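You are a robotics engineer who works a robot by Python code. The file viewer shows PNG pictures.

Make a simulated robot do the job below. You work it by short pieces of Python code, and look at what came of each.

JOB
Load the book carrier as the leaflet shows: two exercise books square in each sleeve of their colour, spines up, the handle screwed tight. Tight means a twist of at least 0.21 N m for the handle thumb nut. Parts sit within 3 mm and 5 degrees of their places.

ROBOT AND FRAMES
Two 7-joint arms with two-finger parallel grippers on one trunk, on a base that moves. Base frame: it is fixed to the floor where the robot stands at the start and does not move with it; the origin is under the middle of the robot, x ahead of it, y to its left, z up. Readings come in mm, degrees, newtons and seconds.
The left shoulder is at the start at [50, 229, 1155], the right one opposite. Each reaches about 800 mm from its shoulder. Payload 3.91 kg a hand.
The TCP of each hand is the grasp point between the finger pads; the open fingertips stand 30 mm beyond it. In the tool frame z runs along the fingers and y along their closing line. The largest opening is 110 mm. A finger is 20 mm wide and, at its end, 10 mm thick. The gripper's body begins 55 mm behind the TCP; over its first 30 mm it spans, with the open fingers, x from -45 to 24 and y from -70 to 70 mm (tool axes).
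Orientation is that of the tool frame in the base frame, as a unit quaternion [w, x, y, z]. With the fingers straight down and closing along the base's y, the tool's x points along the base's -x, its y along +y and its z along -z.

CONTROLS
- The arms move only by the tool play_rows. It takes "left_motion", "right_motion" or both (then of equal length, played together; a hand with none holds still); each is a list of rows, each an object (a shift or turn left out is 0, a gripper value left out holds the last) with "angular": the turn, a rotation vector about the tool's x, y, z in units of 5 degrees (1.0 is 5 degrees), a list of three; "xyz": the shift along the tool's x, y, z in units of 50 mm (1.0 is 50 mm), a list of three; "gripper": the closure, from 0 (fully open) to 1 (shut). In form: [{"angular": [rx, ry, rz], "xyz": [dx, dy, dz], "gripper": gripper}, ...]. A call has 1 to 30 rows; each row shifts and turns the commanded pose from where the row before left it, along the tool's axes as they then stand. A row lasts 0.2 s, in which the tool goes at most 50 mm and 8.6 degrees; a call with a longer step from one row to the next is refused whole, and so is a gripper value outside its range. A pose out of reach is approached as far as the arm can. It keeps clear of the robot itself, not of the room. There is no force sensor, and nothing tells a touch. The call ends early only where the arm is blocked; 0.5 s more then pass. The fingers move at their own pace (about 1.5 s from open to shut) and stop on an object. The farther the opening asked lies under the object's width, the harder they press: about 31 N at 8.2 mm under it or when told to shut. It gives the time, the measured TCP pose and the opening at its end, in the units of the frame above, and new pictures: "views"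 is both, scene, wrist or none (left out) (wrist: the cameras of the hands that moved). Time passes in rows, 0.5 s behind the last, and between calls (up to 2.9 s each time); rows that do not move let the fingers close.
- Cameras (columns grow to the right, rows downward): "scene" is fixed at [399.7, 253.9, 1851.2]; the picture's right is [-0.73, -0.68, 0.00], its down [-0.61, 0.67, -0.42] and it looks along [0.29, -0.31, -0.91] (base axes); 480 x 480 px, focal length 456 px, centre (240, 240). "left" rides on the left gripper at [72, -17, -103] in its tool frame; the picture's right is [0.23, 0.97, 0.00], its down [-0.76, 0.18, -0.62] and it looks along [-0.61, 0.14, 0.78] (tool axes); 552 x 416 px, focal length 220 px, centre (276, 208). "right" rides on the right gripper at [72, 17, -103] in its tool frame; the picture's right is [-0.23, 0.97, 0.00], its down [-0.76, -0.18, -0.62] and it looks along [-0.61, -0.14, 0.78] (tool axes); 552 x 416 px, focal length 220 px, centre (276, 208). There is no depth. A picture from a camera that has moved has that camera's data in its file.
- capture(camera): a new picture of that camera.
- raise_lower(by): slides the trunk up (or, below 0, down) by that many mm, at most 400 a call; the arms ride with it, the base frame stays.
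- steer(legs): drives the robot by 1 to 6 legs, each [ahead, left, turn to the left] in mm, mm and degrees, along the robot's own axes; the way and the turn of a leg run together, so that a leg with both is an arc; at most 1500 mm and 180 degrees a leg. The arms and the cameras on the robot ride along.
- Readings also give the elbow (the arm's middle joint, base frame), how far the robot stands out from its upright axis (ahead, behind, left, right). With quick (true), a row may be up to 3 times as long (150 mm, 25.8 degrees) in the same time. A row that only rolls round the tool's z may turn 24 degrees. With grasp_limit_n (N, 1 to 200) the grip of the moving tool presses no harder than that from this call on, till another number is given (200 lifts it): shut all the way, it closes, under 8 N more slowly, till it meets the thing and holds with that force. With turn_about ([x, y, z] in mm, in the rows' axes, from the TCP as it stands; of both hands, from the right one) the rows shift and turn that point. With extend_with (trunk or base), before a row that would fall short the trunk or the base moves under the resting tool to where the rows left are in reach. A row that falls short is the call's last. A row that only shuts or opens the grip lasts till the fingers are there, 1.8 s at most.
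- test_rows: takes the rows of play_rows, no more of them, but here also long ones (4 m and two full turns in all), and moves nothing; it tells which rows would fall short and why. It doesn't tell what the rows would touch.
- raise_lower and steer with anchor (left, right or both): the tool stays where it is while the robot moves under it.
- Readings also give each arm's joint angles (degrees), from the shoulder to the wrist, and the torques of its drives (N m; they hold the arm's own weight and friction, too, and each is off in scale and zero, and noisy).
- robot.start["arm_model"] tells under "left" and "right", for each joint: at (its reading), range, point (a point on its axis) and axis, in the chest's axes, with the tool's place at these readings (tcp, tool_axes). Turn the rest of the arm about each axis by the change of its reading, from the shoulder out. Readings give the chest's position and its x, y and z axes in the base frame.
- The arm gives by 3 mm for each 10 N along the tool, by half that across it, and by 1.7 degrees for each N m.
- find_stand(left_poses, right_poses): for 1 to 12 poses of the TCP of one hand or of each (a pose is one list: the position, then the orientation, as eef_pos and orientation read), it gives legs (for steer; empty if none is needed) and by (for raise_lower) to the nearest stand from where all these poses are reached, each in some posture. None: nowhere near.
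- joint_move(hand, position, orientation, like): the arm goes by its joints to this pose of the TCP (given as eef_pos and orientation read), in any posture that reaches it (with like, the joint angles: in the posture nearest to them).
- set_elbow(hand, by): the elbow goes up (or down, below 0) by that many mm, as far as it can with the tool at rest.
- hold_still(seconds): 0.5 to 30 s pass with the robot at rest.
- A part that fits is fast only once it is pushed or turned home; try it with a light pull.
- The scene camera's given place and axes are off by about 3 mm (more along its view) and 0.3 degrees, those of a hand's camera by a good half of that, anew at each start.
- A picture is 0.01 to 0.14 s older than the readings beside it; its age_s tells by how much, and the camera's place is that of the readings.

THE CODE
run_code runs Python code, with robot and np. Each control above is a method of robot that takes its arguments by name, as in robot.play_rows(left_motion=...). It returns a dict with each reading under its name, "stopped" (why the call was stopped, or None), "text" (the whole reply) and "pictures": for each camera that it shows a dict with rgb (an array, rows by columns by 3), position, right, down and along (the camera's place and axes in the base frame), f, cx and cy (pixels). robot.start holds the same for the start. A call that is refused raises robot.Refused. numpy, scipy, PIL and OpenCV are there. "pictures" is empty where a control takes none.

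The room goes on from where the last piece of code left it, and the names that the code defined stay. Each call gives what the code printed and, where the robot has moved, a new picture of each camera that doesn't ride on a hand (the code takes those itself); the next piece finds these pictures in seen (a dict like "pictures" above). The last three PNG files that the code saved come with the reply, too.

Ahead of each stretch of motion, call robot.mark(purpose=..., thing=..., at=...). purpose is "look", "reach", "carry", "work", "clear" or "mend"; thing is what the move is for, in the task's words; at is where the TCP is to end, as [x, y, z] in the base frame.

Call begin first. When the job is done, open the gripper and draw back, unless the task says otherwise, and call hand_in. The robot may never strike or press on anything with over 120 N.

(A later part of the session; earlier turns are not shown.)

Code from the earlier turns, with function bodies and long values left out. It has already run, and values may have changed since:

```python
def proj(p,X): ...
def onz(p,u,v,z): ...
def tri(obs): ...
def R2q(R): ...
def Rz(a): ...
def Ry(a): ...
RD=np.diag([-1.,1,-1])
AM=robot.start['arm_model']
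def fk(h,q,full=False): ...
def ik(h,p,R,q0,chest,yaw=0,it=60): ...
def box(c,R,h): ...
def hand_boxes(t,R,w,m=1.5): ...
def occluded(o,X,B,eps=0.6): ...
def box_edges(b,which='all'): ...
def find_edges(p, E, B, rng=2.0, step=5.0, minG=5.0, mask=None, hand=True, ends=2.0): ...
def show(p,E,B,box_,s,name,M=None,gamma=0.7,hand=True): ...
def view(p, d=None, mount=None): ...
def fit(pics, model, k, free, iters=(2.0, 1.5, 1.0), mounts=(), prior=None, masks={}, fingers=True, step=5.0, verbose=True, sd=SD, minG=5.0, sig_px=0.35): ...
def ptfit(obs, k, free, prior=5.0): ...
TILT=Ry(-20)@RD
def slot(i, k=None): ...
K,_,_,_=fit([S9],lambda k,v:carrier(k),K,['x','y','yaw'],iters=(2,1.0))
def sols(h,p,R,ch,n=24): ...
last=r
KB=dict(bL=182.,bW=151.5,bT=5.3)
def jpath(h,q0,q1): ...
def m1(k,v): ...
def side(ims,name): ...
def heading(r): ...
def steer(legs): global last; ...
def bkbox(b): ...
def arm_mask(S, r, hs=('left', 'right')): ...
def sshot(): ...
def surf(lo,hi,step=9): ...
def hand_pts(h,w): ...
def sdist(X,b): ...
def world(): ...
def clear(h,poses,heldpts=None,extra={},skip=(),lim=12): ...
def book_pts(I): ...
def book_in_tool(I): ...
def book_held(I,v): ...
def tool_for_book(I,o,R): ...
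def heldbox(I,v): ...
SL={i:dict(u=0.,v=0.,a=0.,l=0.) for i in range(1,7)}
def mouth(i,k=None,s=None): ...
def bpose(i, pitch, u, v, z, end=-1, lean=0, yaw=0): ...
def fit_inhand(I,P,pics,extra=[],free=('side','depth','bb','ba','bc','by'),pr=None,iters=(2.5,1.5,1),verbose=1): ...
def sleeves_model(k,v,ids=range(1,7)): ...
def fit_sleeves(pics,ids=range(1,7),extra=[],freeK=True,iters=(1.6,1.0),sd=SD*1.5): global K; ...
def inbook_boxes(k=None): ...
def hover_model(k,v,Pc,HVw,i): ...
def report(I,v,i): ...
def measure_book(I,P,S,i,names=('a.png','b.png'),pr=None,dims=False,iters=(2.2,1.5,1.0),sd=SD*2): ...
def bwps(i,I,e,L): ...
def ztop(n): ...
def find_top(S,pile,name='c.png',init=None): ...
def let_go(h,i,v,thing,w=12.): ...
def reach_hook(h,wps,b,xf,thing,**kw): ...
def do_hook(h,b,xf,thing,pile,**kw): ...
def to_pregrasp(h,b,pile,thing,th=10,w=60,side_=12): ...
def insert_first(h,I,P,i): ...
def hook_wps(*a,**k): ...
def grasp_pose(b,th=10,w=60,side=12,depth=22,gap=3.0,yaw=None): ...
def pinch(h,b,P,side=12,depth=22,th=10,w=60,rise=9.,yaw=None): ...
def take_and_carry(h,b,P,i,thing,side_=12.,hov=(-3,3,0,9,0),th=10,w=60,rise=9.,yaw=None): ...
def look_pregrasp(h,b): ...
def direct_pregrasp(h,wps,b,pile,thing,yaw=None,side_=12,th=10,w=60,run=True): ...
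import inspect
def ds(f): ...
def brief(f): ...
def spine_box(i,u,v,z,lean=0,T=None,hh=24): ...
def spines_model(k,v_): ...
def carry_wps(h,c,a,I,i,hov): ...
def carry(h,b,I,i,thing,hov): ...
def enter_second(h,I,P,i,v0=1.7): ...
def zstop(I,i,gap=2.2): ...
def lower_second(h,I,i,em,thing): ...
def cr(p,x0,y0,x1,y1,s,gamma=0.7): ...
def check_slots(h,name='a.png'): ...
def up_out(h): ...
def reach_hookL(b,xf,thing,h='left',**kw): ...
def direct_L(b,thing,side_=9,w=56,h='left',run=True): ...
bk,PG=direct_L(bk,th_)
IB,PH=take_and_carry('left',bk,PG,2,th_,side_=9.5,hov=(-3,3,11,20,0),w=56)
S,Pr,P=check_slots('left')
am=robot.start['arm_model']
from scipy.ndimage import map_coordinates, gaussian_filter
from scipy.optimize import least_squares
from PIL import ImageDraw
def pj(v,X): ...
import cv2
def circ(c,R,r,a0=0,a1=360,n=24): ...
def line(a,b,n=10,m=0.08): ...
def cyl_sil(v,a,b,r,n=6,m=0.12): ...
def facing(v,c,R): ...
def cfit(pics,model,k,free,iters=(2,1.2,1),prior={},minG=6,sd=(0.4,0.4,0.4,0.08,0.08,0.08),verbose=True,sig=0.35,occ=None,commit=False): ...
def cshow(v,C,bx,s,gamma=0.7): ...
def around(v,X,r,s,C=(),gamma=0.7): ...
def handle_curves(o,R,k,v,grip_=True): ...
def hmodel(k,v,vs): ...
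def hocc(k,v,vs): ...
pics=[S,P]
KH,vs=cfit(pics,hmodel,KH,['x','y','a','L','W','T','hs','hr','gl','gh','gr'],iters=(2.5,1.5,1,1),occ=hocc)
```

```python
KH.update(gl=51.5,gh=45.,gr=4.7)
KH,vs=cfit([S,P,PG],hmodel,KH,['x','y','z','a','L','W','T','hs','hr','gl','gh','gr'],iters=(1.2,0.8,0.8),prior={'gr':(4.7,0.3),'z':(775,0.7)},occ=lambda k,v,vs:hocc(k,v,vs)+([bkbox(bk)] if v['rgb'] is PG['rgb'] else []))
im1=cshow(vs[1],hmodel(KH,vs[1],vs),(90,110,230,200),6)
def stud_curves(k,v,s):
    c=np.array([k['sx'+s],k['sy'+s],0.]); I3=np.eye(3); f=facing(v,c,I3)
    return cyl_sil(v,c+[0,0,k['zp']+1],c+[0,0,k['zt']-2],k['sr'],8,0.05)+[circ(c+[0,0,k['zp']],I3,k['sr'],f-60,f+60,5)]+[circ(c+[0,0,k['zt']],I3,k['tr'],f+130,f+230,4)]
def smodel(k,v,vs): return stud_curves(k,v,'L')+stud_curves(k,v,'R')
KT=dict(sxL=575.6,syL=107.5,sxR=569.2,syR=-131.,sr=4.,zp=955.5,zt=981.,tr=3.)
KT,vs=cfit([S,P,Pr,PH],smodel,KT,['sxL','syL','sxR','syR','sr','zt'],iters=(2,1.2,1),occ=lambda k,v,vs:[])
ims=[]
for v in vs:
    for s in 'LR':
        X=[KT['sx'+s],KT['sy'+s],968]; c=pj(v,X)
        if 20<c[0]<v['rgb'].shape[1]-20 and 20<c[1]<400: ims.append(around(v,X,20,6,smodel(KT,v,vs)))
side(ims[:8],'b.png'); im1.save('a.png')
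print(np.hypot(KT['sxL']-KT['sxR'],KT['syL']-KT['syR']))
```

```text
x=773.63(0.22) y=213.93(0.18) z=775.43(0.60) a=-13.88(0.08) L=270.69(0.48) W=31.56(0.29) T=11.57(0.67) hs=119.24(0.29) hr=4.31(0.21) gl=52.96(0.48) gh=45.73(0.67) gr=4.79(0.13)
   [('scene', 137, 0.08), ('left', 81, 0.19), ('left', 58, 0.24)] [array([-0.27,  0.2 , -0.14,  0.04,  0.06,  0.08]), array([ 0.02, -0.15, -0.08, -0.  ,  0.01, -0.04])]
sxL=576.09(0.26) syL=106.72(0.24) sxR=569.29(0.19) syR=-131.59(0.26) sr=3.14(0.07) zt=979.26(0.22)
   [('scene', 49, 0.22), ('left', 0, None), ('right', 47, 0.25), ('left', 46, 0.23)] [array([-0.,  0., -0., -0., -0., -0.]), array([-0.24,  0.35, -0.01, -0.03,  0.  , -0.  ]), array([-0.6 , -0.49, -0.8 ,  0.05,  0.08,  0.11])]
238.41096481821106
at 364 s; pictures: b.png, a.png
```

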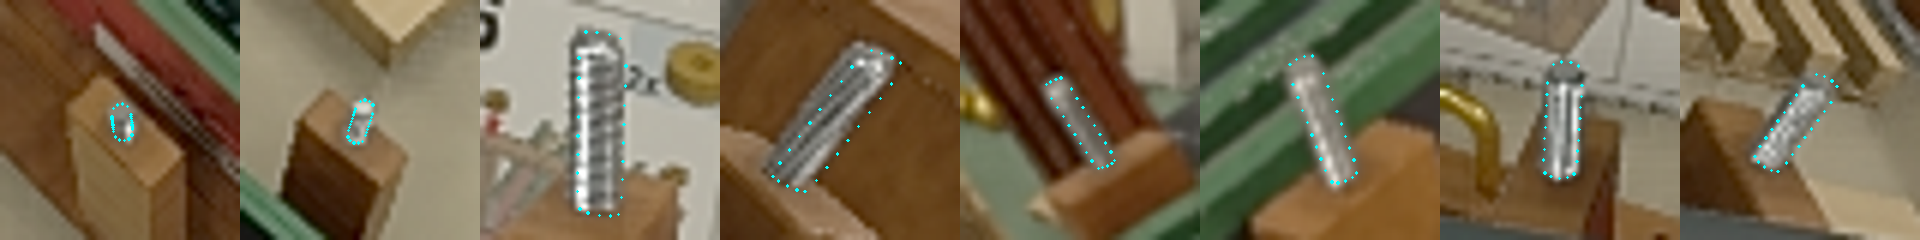

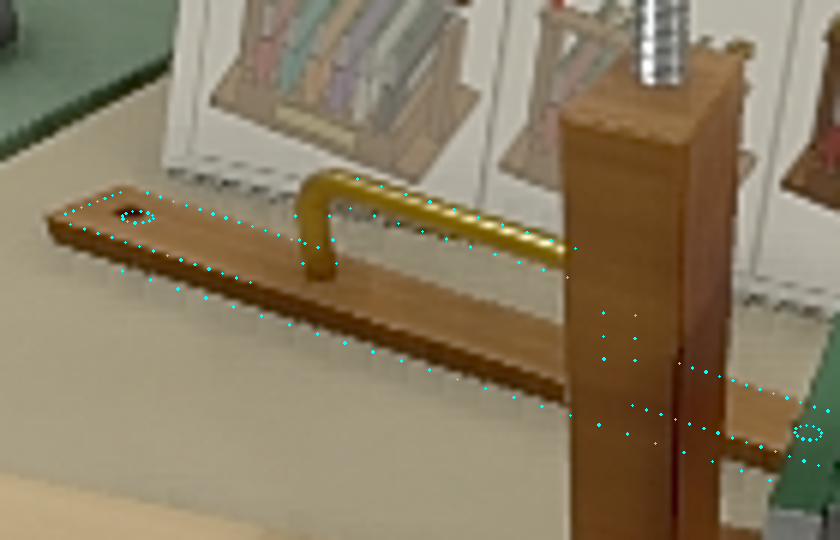

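```python
import types
src_fix=True
_cf=cfit
def cfit(pics,model,k,free,iters=(2,1.2,1),prior={},minG=6,sd=(0.4,0.4,0.4,0.08,0.08,0.08),verbose=True,sig=0.35,occ=None,commit=False):
    k=dict(k); hp=[p for p in pics if p['cam']!='scene']; sd=np.array(sd)
    d0=[np.array(p.get('d',np.zeros(6))) for p in hp]
    x=np.r_[[k[f] for f in free],np.concatenate(d0+[np.zeros(0)])]; nf=len(free)
    def unpack(x):
        kk=dict(k); kk.update(zip(free,x[:nf])); vs=[];j=0
        for p in pics:
            if p['cam']=='scene': vs.append(view(p))
            else: vs.append(view(p,d=x[nf+6*j:nf+6*j+6])); j+=1
        return kk,vs
    def pts(kk,v,vs):
        C=model(kk,v,vs); return np.concatenate([c[0] for c in C]),np.concatenate([c[1] for c in C]),np.concatenate([[len(c[0])]*len(c[0]) for c in C])
    for rng in iters:
        kk,vs=unpack(x); obs=[]
        for p,v in zip(pics,vs):
            X,T,cnt=pts(kk,v,vs); im=p['rgb'].astype(np.float32); H,W=im.shape[:2]
            z=(X-v['position'])@v['along']; q=pj(v,X); t=pj(v,X+T*0.2)-q; t/=np.linalg.norm(t,axis=1)[:,None]+1e-9; n=np.stack([-t[:,1],t[:,0]],1)
            B=list(occ(kk,v,vs)) if occ else []
            if 't' in v: B+=hand_boxes(v['t'],v['R'],v['w'])
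            ok=(z>15)&(q[:,0]>4)&(q[:,0]<W-4)&(q[:,1]>4)&(q[:,1]<H-4)
            if B: ok&=~occluded(v['position'],X,B)
            ts=np.arange(-rng-1,rng+1.01,0.125); o=[]
            for i in np.where(ok)[0]:
                if p.get('mask') is not None and not p.get('nomask') and p['mask'](q[i]): continue
                G=q[i][None,None]+ts[:,None,None]*n[i]+np.linspace(-.6,.6,3)[None,:,None]*t[i]-0.5
                pr=cv2.remap(im,G[...,0].astype(np.float32),G[...,1].astype(np.float32),cv2.INTER_CUBIC).mean(1)
                g=gaussian_filter(np.linalg.norm((pr[8:]-pr[:-8])*np.array([.55,.75,.35]),axis=1),1.5); tt=ts[4:-4]
                pk=[j for j in range(1,len(g)-1) if g[j]>=g[j-1] and g[j]>g[j+1] and g[j]>minG and abs(tt[j])<=rng]
                if not pk: continue
                j=max(pk,key=lambda j:g[j]*(1-0.4*abs(tt[j])/rng))
                o.append([i,*(q[i]+tt[j]*n[i]),*n[i],min(1,g[j]/20)/np.sqrt(max(1,cnt[i]/8))])
            obs.append(np.array(o).reshape(-1,6))
        def res(x,raw=False):
            kk,vs=unpack(x); out=[]
            for v,o in zip(vs,obs):
                X=pts(kk,v,vs)[0][o[:,0].astype(int)]; e=((pj(v,X)-o[:,1:3])*o[:,3:5]).sum(1)
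                out.append(e if raw else np.sign(e)*np.sqrt(np.log1p((e/0.5)**2))*0.5*o[:,5]/sig)
            if raw: return out
            out.append(np.array([(kk[n]-prior[n][0])/prior[n][1] for n in prior if n in free]))
            out.append((x[:nf]-np.array([k[f] for f in free]))/50.)
            for j in range(len(hp)): out.append((x[nf+6*j:nf+6*j+6]-d0[j])/sd)
            return np.concatenate(out)
        s=least_squares(res,x,max_nfev=10,x_scale='jac'); x=s.x
    kk,vs=unpack(x); se=np.sqrt(np.diag(np.linalg.inv(s.jac.T@s.jac)))
    if verbose:
        print(' '.join('%s=%.2f(%.2f)'%(f,kk[f],e) for f,e in zip(free,se)))
        print('  ',[(v['cam'],len(e),round(float(np.median(np.abs(e))),2) if len(e) else None) for v,e in zip(vs,res(x,True))],[np.round(x[nf+6*j:nf+6*j+6],2) for j in range(len(hp))])
    if commit:
        for j,p in enumerate(hp): p['d']=x[nf+6*j:nf+6*j+6]
    return kk,vs
def pair_box(k,i):
    o,R=slot(i,k); c=o+R@np.array([k['pu%d'%i],(k['pl%d'%i]+k['pr%d'%i])/2,0]); c[2]=k['pz']-24
    return box(c,R,(KB['bL']/2,(k['pl%d'%i]-k['pr%d'%i])/2,24))
def loaded_model(k,v):
    B,E=sleeves_model(k,v); B=list(B);E=list(E)
    for i in range(1,7):
        b=pair_box(k,i); B.append(b); E+=box_edges(b,'topvert')
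    return B,E
KL=dict(K)
for i in range(1,7):
    KL.update({'pu%d'%i:0.5,'pl%d'%i:5.5+SL[i]['v'],'pr%d'%i:-6+SL[i]['v']})
    for n in 'uva': KL[n+str(i)]=SL[i][n]
KL['pz']=948.3
fr=['x','y','yaw','pz']+[n+str(i) for i in range(1,7) for n in('pu','pl','pr')]
KL,_,dd,Ms=fit([S,P,Pr],loaded_model,KL,fr,iters=(2,1.2,1),prior={n:(KL[n],1.0) for n in fr},verbose=2,step=4,sd=np.array([.7,.7,.7,.15,.15,.15]))
P['d']=dd[0];Pr['d']=dd[1]
KT,vs=cfit([S,P,Pr,PH],smodel,KT,['sxL','syL','sxR','syR','sr','zt'],iters=(1.5,1.2,1))
ims=[]
for v in vs:
    for s in 'LR':
        X=[KT['sx'+s],KT['sy'+s],968]; c=pj(v,X)
        if 20<c[0]<v['rgb'].shape[1]-20 and 20<c[1]<400: ims.append(around(v,X,20,6,smodel(KT,v,vs)))
side(ims[:8],'b.png')
B,E=loaded_model(KL,view(P)); show(view(P),E,B,(160,70,440,270),5,'a.png')
print(np.hypot(KT['sxL']-KT['sxR'],KT['syL']-KT['syR']))
```

```text
x=572.45(0.11) y=-12.04(0.10) yaw=-1.55(0.05) pz=949.13(0.12) pu1=-0.26(0.24) pl1=6.05(0.15) pr1=-5.54(0.17) pu2=0.25(0.21) pl2=6.13(0.18) pr2=-5.44(0.16) pu3=0.26(0.27) pl3=6.51(0.18) pr3=-5.20(0.20) pu4=0.78(0.19) pl4=6.17(0.16) pr4=-4.90(0.18) pu5=0.79(0.17) pl5=4.40(0.18) pr5=-7.02(0.19) pu6=0.32(0.16) pl6=4.94(0.19) pr6=-6.19(0.20)
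  scene 608 med 0.17;  left 437 med 0.17;  right 609 med 0.37;
   d [-0.3  -0.95  0.28  0.14 -0.08 -0.08]
   d [ 0.33  0.99  0.12  0.08 -0.05  0.01]
sxL=576.39(0.26) syL=106.32(0.21) sxR=568.97(0.18) syR=-131.34(0.25) sr=2.95(0.05) zt=979.48(0.15)
   [('scene', 46, 0.26), ('left', 49, 0.22), ('right', 49, 0.26), ('left', 45, 0.14)] [array([-0.4 , -0.67, -0.16,  0.07, -0.04, -0.03]), array([ 0.12,  1.06, -0.24,  0.01, -0.02, -0.01]), array([-0.38, -0.72, -0.8 ,  0.08,  0.07,  0.07])]
237.77697971332188
at 364 s; pictures: b.png, a.png
```

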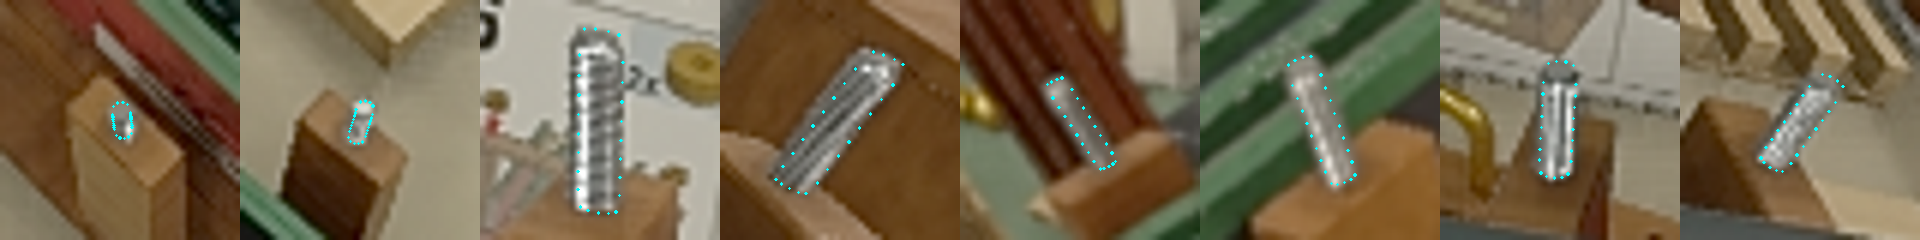

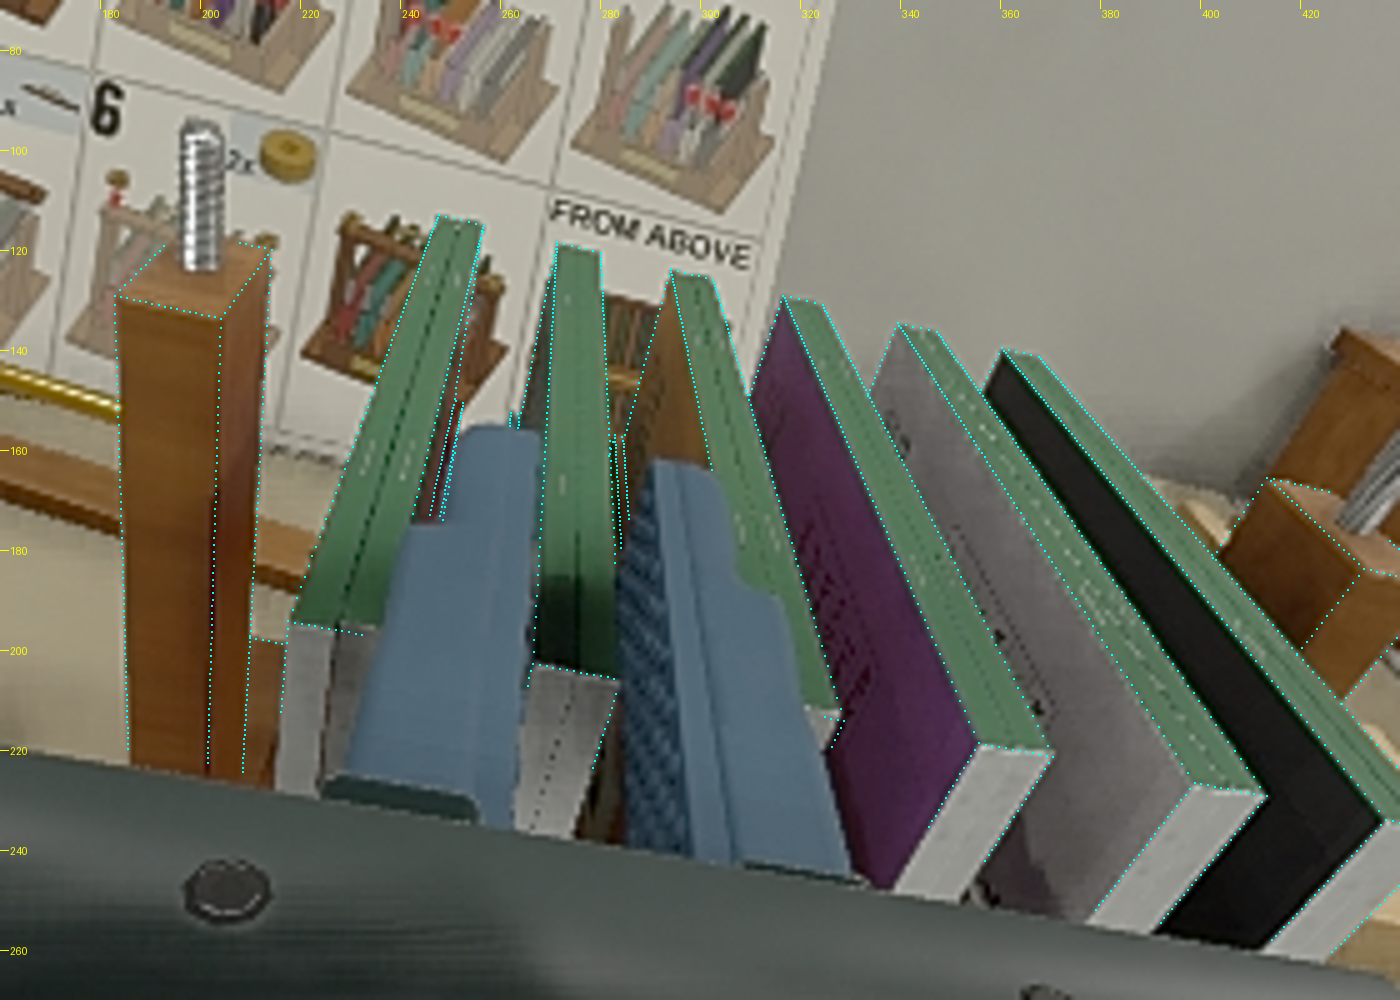

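```python
def nut_curves(o,R,k,v,full=True):
    # o: middle of the collar's underside
    f=facing(v,o,R); az=R[:,2]; r=k['nr']; top=o+az*k['nh']; lo=o+az*k['nc']
    d=R.T@(v['position']-top); el=np.degrees(np.arctan2(d[2],np.hypot(d[0],d[1])))
    C=[circ(top,R,r,f+100,f+260,14),circ(lo,R,r,f-80,f+80,14)]
    if k.get('side_'+v['cam'],1):
        C.append(circ(top,R,r,f-70,f+70,10))
    if k.get('sil_'+v['cam'],0): C+=cyl_sil(v,lo,top,r,4,0.25)
    if k.get('hole_'+v['cam'],1): C.append(circ(top,R,k['nhr'],n=12))
    if k.get('col_'+v['cam'],0): C.append(circ(o,R,k['ncr'],f-60,f+60,7)); C+=cyl_sil(v,o,o+az*2.5,k['ncr'],2,0.3)
    return C
def nmodel(k,v,vs): return nut_curves(np.array([k['x'],k['y'],k['z']]),np.eye(3),k,v)
KN=dict(x=577.,y=350.,z=775.3,nr=15.,nh=15.,nc=4.5,nhr=3.7,ncr=8.,side_scene=0,sil_left=1,hole_left=0,col_left=1)
KN,vs=cfit([S,PG],nmodel,KN,['x','y','nr','nh','nc','nhr','ncr'],iters=(3,2,1.2,1))
KN2=dict(KN,x=867.,y=-121.,side_right=0,sil_right=0,hole_right=1)
KN2,vs2=cfit([S,Pr],nmodel,KN2,['x','y'],iters=(2.5,1.5,1))
side([around(v,[KN['x'],KN['y'],783],r,s,nmodel(KN,v,vs)) for v,r,s in zip(vs,(14,28),(16,8))]+[around(v,[KN2['x'],KN2['y'],783],14,16,nmodel(KN2,v,vs2)) for v in vs2],'a.png')
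side([cr(S,0,120,220,345,4),cr(Pr,200,0,420,150,4.5)],'b.png')
cr(P,185,85,215,130,20).save('c.png')
```

```text
x=576.45(0.25) y=350.14(0.22) nr=13.77(0.13) nh=15.34(0.41) nc=6.75(0.41) nhr=3.98(0.28) ncr=3.45(0.47)
   [('scene', 40, 0.12), ('left', 29, 0.26)] [array([ 0.09, -0.3 ,  0.16,  0.  , -0.02, -0.03])]
x=870.37(0.37) y=-122.60(0.35)
   [('scene', 40, 0.38), ('right', 31, 0.36)] [array([ 0.51,  0.69,  0.19,  0.04, -0.1 , -0.09])]
at 364 s; pictures: a.png, b.png, c.png
```

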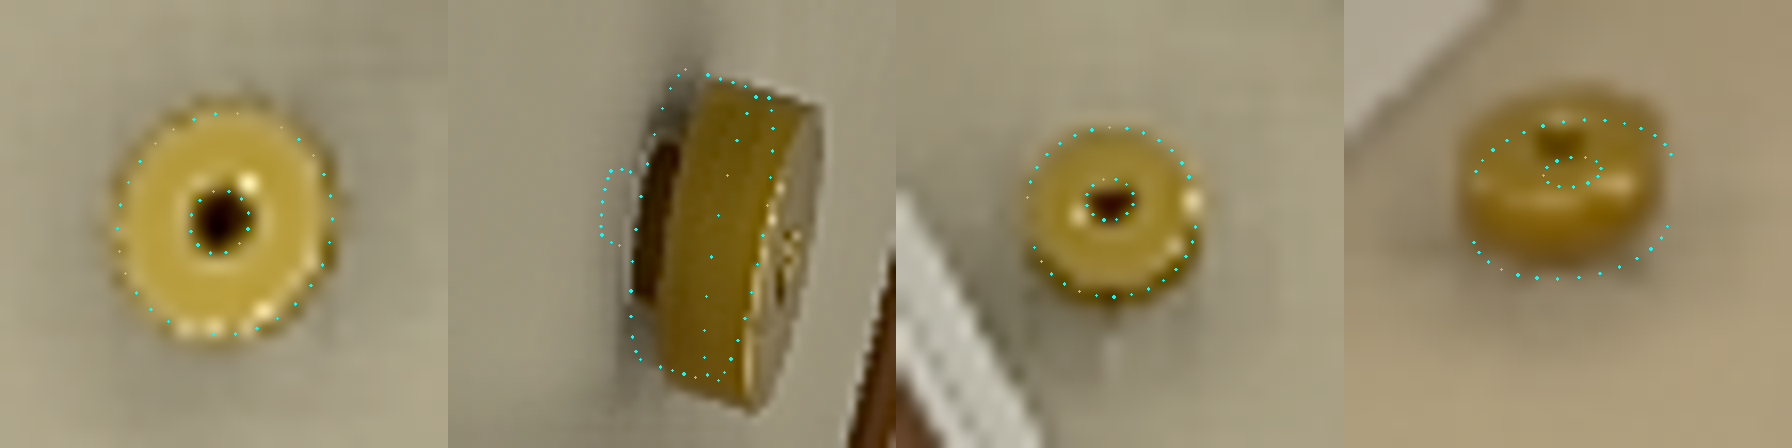

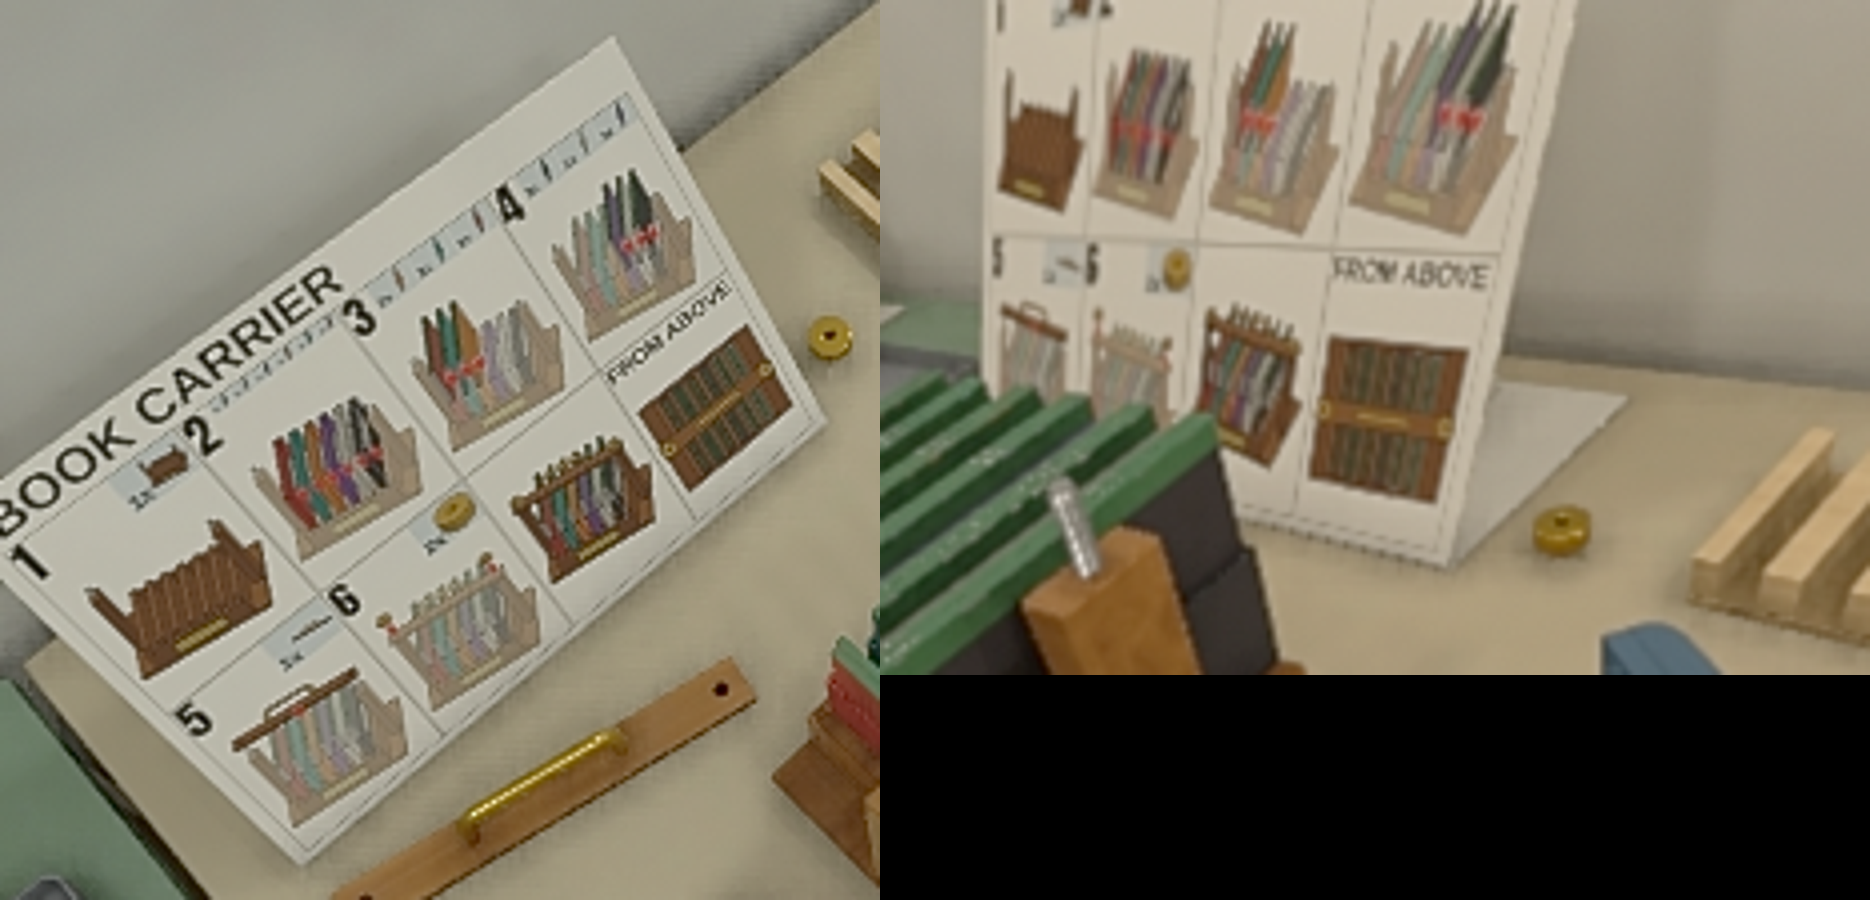

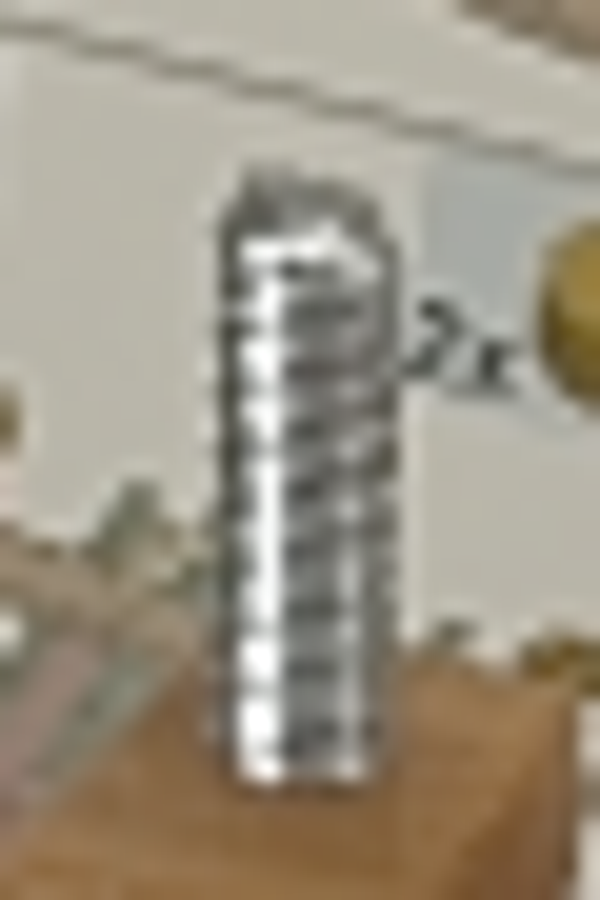

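```python
KN=dict(x=576.,y=349.5,z=779.,nr=14.8,nh=15.,nc=4.5,nhr=3.7,ncr=8.,side_scene=0,sil_left=1,hole_left=0,col_left=1)
KN,vs=cfit([S,PG],nmodel,KN,['x','y','z','nr','nh','nc','nhr','ncr'],iters=(2,1.5,1.0,1))
KN2=dict(KN,x=868.,y=-121.5,side_right=0,sil_right=0,hole_right=1)
KN2,vs2=cfit([S,Pr],nmodel,KN2,['x','y','z'],iters=(2.,1.5,1))
side([around(v,[KN['x'],KN['y'],785],r,s,nmodel(KN,v,vs)) for v,r,s in zip(vs,(14,28),(16,8))]+[around(v,[KN2['x'],KN2['y'],785],14,16,nmodel(KN2,v,vs2)) for v in vs2],'a.png')
KH.update(z=778,T=10,x=773.3)
KH,vs=cfit([S,P,PG],hmodel,KH,['x','y','z','a','L','W','T','hs','hr','gl','gh','gr'],iters=(1.5,1,0.8),prior={'gr':(4.7,0.3)},occ=lambda k,v,vs:hocc(k,v,vs)+([bkbox(bk)] if v['rgb'] is PG['rgb'] else []))
side([cshow(vs[1],hmodel(KH,vs[1],vs),(90,110,230,200),7),cshow(vs[2],hmodel(KH,vs[2],vs),(250,30,320,170),6)],'b.png')
```

```text
x=575.53(0.28) y=349.53(0.22) z=780.35(0.51) nr=14.56(0.10) nh=12.34(0.23) nc=2.01(0.24) nhr=4.03(0.28) ncr=7.64(0.19)
   [('scene', 40, 0.24), ('left', 43, 0.23)] [array([ 0.07, -0.21, -0.03, -0.01,  0.  , -0.02])]
x=867.64(0.55) y=-120.26(0.40) z=783.15(0.94)
   [('scene', 40, 0.17), ('right', 39, 0.14)] [array([ 0.28,  1.04,  0.09,  0.08, -0.03,  0.03])]
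x=772.45(0.24) y=213.93(0.17) z=780.96(0.60) a=-13.93(0.07) L=269.57(0.45) W=31.89(0.28) T=9.17(0.29) hs=118.92(0.26) hr=4.20(0.18) gl=49.84(0.28) gh=44.09(0.33) gr=4.45(0.11)
   [('scene', 142, 0.1), ('left', 107, 0.14), ('left', 79, 0.25)] [array([-0.26, -0.93,  0.25,  0.08, -0.06, -0.05]), array([-0.18,  0.1 ,  0.04,  0.05, -0.01,  0.02])]
at 364 s; pictures: a.png, b.png
```

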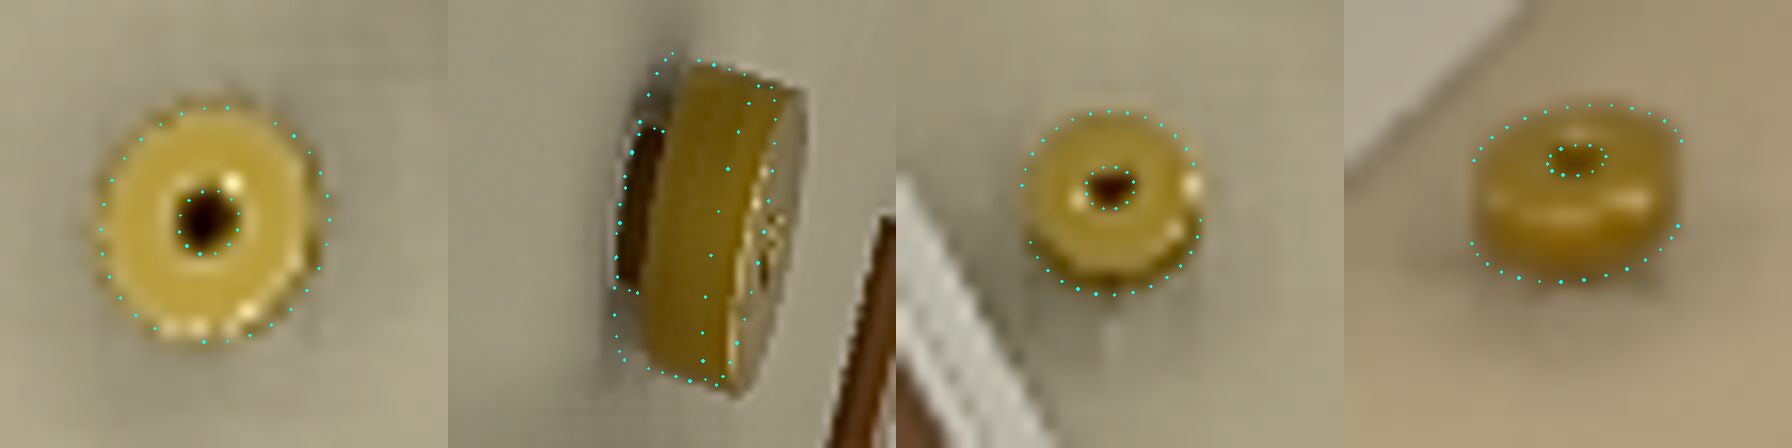

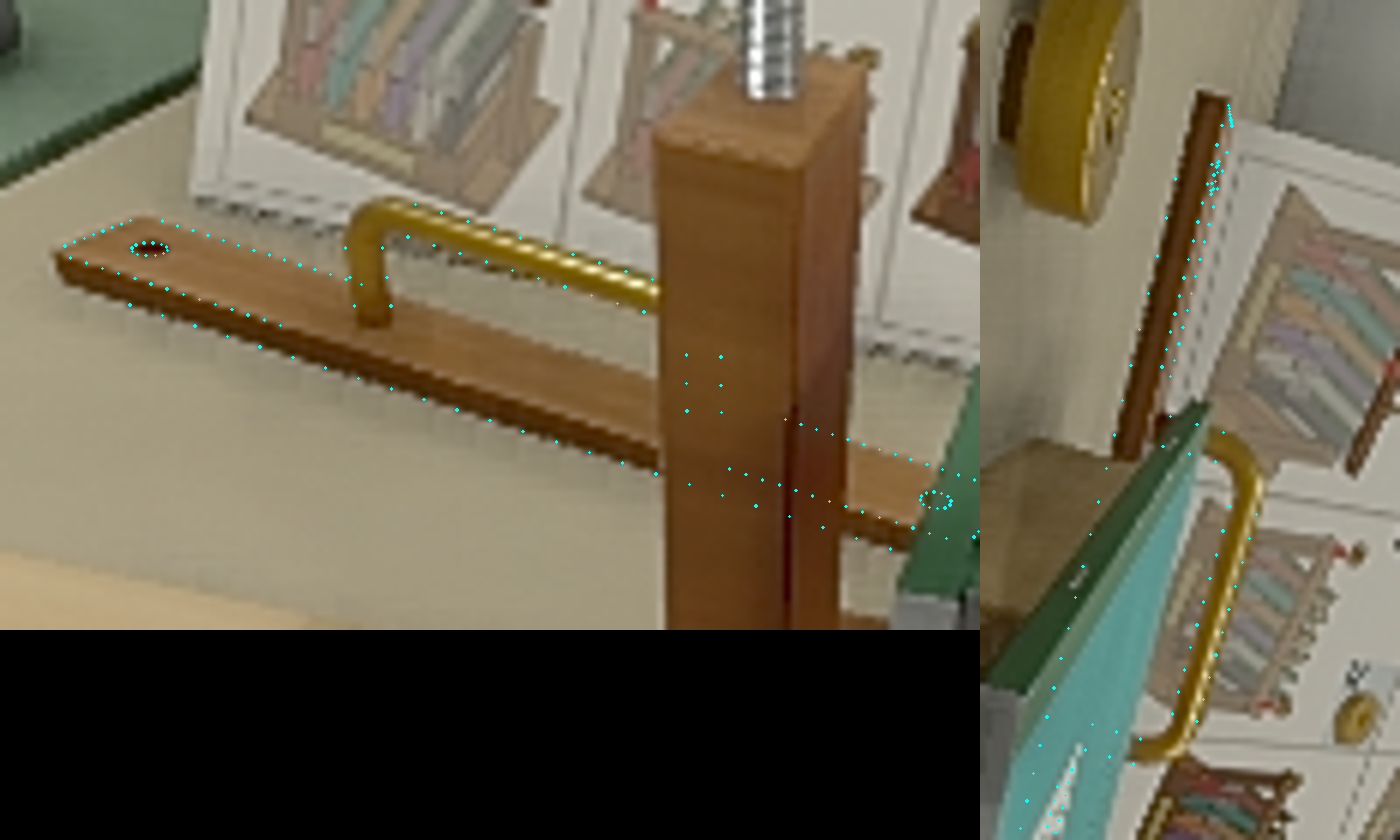

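```python
KN=dict(x=575.,y=349.2,z=780.7,nr=14.6,nh=15.5,nc=5.5,nhr=3.9,ncr=7.7,side_scene=0,sil_left=1,hole_left=0,col_left=1)
KN,vs=cfit([S,PG],nmodel,KN,['x','y','z','nr','nh','nc','nhr','ncr'],iters=(1.5,1.0,1))
KN2=dict(KN,x=867.6,y=-120.3,side_right=0,sil_right=0,hole_right=1)
KN2,vs2=cfit([S,Pr],nmodel,KN2,['x','y','z'],iters=(1.5,1))
side([around(v,[KN['x'],KN['y'],788],r,s,nmodel(KN,v,vs)) for v,r,s in zip(vs,(14,28),(16,8))]+[around(v,[KN2['x'],KN2['y'],788],14,16,nmodel(KN2,v,vs2)) for v in vs2],'a.png')
V=view(S); VR=view(Pr); VL=view(P)
BR=onz(V,826/4,120+423/4,781.5); BL=onz(V,304/4,120+864/4,781.5); print(BR,BL, onz(VR,200+(1450-880)/4.5,567/4.5,781.5))
ax=(BL-BR)/np.linalg.norm(BL-BR); 
# top right corner lies in the plane through BR normal to ax
d=V['along']+V['right']*(612/4-240)/456+V['down']*(120+37/4-240)/456
t=((BR-V['position'])@ax)/(d@ax); TR=V['position']+t*d; print(TR,np.linalg.norm(TR-BR),np.degrees(np.arctan2(np.hypot(*(TR-BR)[:2]),(TR-BR)[2])))
print(pj(VR,[TR,BR]),pj(VL,[TR,BR,TR+BL-BR,BL]))
print(onz(VR,200+(1628-880)/4.5,398/4.5,782))
I=cshow(VL,[line(BR,TR,20),line(TR,TR+BL-BR,20),line(BL,TR+BL-BR,20),line(BL,BR,20)],(0,0,552,260),2.5); I.save('b.png')
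```

```text
x=574.89(0.28) y=349.38(0.23) z=780.42(0.51) nr=14.63(0.09) nh=15.80(0.18) nc=5.16(0.22) nhr=3.97(0.28) ncr=7.61(0.19)
   [('scene', 40, 0.24), ('left', 56, 0.22)] [array([ 0.06, -0.4 , -0.05, -0.02,  0.03, -0.04])]
x=867.70(0.54) y=-120.27(0.40) z=779.69(0.94)
   [('scene', 40, 0.15), ('right', 39, 0.13)] [array([ 0.29,  1.03,  0.09,  0.08, -0.03,  0.02])]
[828.86 -76.73 781.5 ] [848.51 340.18 781.5 ] [833.57 -74.25 781.5 ]
[ 977.55  -83.74 1043.75] 301.55508885296393 29.580016403989543
[[366.91 -52.44]
 [326.53 127.26]] [[332.23  45.88]
 [302.51 179.08]
 [135.81 -12.12]
 [119.06 139.9 ]]
[1020.98  -84.05  782.  ]
at 364 s; pictures: a.png, b.png
```

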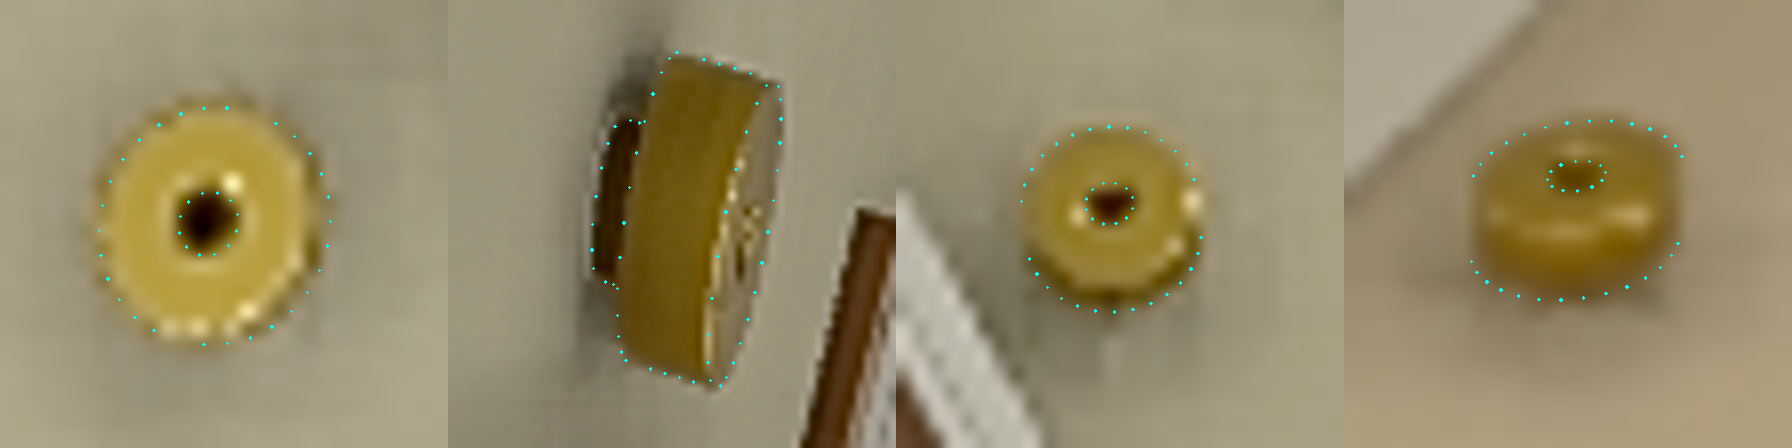

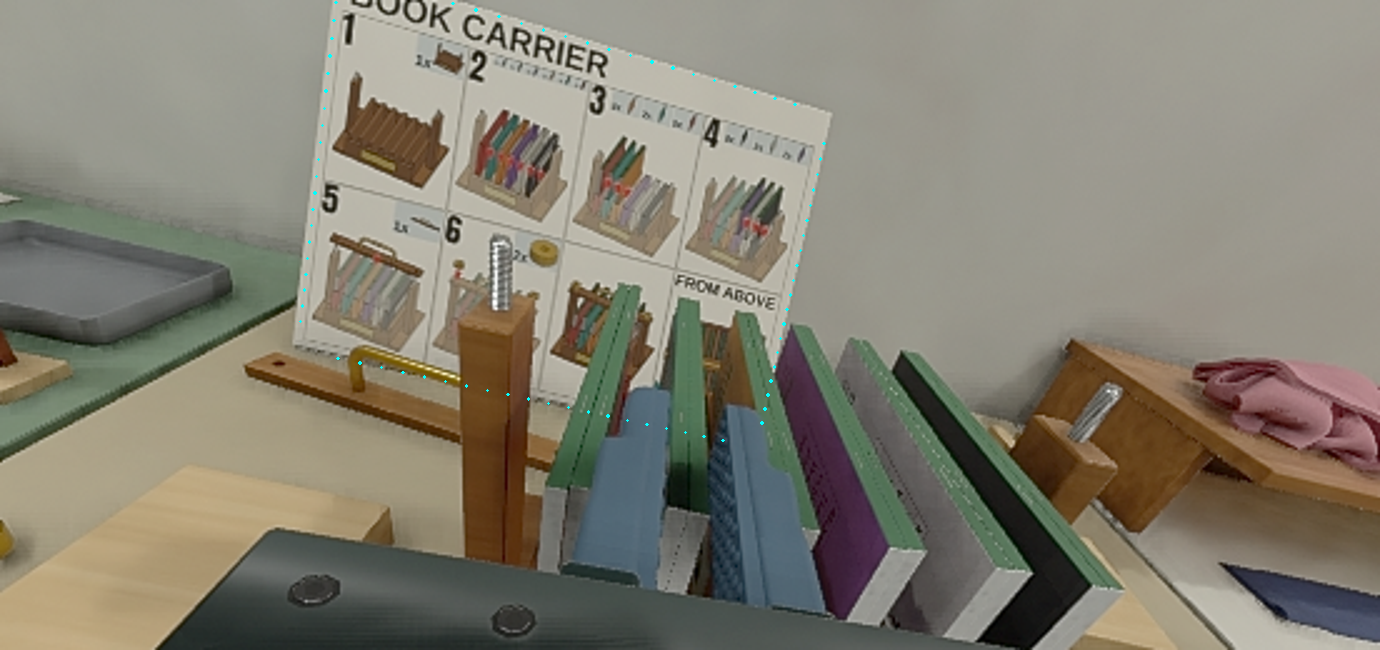

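```python
side([cr(S,330,330,480,480,6,0.55),cr(S,360,170,480,270,8,0.55)],'a.png')
V=view(S)
for nm in ('right_elbow','left_elbow','chest position'): print(nm,last[nm],pj(V,last[nm]))
for z in (0,200,400,600,800): print(z,onz(V,385,385,z),onz(V,400,455,z))
Rr=Rz(-90)@Rz(180)@RD
print(RD,TILT)
fs=robot.find_stand(right_poses=[[867.7,-120.3,816]+list(R2q(Rz(105-180)@RD)),[569,-131,1010]+list(R2q(RD))],left_poses=[[772.5,214,812]+list(R2q(Rz(76)@RD)),[575,349,815]+list(R2q(RD)),[575.7,107,1010]+list(R2q(RD)),[572.5,-12,1020]+list(R2q(Rz(88.4)@RD))])
print(fs)
```

```text
right_elbow [97.3, -549.5, 1149.8] [678.62 210.51]
left_elbow [309.8, 342.7, 998.6] [242.66 536.64]
chest position [27.0, -11.1, 1158.0] [579.8  499.39]
0 [ 143.86 -301.68    0.  ] [ -41.25 -136.34    0.  ]
200 [ 171.19 -241.64  200.  ] [  6.04 -94.14 200.  ]
400 [ 198.51 -181.6   400.  ] [ 53.32 -51.93 400.  ]
600 [ 225.83 -121.56  600.  ] [100.61  -9.72 600.  ]
800 [253.16 -61.52 800.  ] [147.9   32.49 800.  ]
[[-1.  0.  0.]
 [ 0.  1.  0.]
 [ 0.  0. -1.]] [[-0.94  0.    0.34]
 [ 0.    1.    0.  ]
 [-0.34  0.   -0.94]]
{'stopped': None, 'text': 'legs: [[225.0, 75.0, 0.0], [0.0, 0.0, 15.0]]\nby: -100.0', 'legs': [[225.0, 75.0, 0.0], [0.0, 0.0, 15.0]], 'by': -100.0, 'pictures': {}}
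at 364 s; pictures: scene, a.png
```

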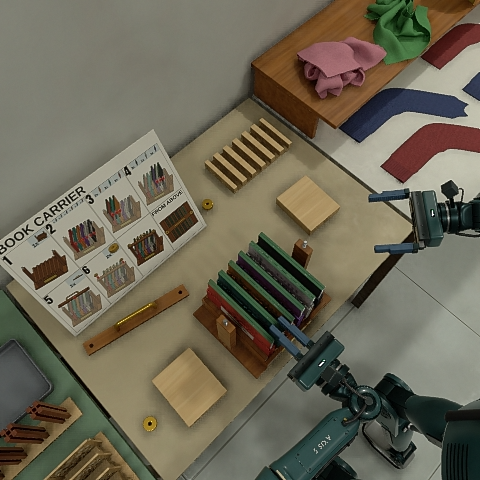

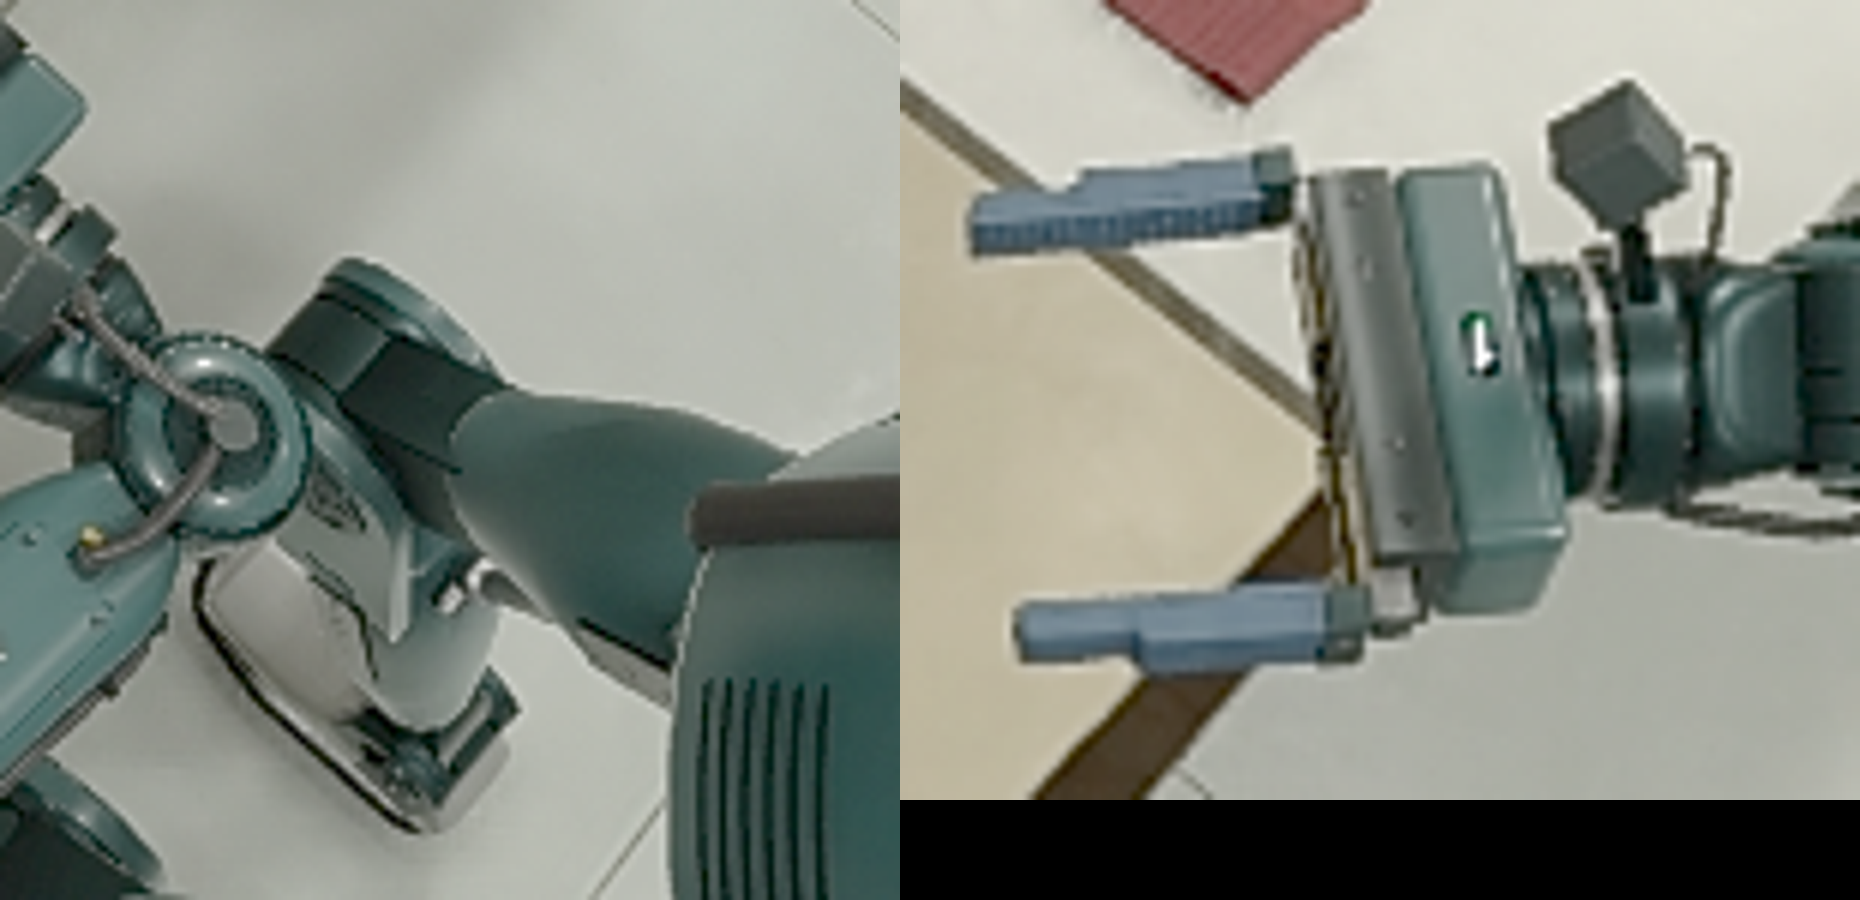

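```python
def Rdown(az,tilt=0): return Rz(az-180)@RD@Ry(tilt)
print(Rdown(0),Rdown(0,-20)[:,2])
chN=np.array([232,20,1158.]); hdN=10.
def allsol(h,p,R,ch,hd,n=30):
    m=AM[h]; lo,hi=np.array(m['range']).T; rs=np.random.RandomState(1); out=[]
    for k in range(n):
        q,e,a,el=ik(h,p,R,lo+(hi-lo)*(0.15+0.7*rs.rand(7)),ch,hd,80)
        if e<0.5 and a<0.3 and not any(np.abs(q-o[0]).max()<25 for o in out): out.append((q,el))
    return out
for h,nm,p,R in [('left','handle',(772.5,214,812),Rdown(-104)),('left','handle',(772.5,214,812),Rdown(76)),('left','place',(572.5,-12,987),Rdown(-91.6)),('left','nutL',(575,349,815),Rdown(0)),('left','studL',(575.7,107,1005),Rdown(0)),('right','nutR',(867.7,-120.3,816),Rdown(100)),('right','studR',(569,-131,1005),Rdown(0))]:
    print(h,nm)
    for q,el in allsol(h,p,R,chN,hdN): print('   ',np.round(q).astype(int),np.round(el))
```

```text
[[ 1.  0.  0.]
 [ 0. -1.  0.]
 [ 0.  0. -1.]] [-0.34 -0.   -0.94]
left handle
    [ 68  14 -80  57  70 -83 109] [ 513.  358. 1048.]
    [ 76  14 -95  57 -97  75 -70] [ 523.  361. 1081.]
    [ 57   9 -54  57  47 -93 102] [496. 332. 999.]
left handle
    [ 70  14 -84  57  73 -81 -71] [ 515.  360. 1057.]
    [ 76  14 -95  57 -97  75 110] [ 523.  362. 1081.]
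left place
    [ 117   -4 -110   99  116  -66  171] [ 521.  261. 1293.]
    [104  -1 -99  99 -77  79  -4] [ 542.  282. 1231.]
left nutL
    [  66   60  -90  111   71  -75 -136] [ 354.  535. 1087.]
    [  64   60  -88  111 -110   76   43] [ 352.  535. 1083.]
left studL
    [103  22 -96 114 100 -84 -99] [ 509.  399. 1221.]
    [ 107   21 -100  114  -77   80   80] [ 505.  396. 1242.]
right nutR
    [ 65  24 -66  48  64 -85 111] [ 603. -258. 1043.]
    [ 51   7 -12  49  14 -99  94] [ 576. -188.  981.]
    [ 52  -5  18  49 -17 -98  81] [ 568. -129.  982.]
    [ 75  26 -91  48 -95  75 -67] [ 615. -264. 1083.]
    [  79  -21  102   48   87   72 -118] [ 590.  -53. 1099.]
    [  69  -21   77   48  108   81 -116] [ 579.  -56. 1057.]
right studR
    [101  62 -93 137  99 -91 -95] [ 526. -428. 1189.]
    [-36 131  39 137 -70  64  79] [ 496. -393. 1323.]
    [ -38  130   42  137  109  -66 -101] [ 499. -399. 1313.]
    [104  62 -96 137 -81  89  85] [ 525. -428. 1195.]
at 364 s; pictures: none, as the robot has not moved
```

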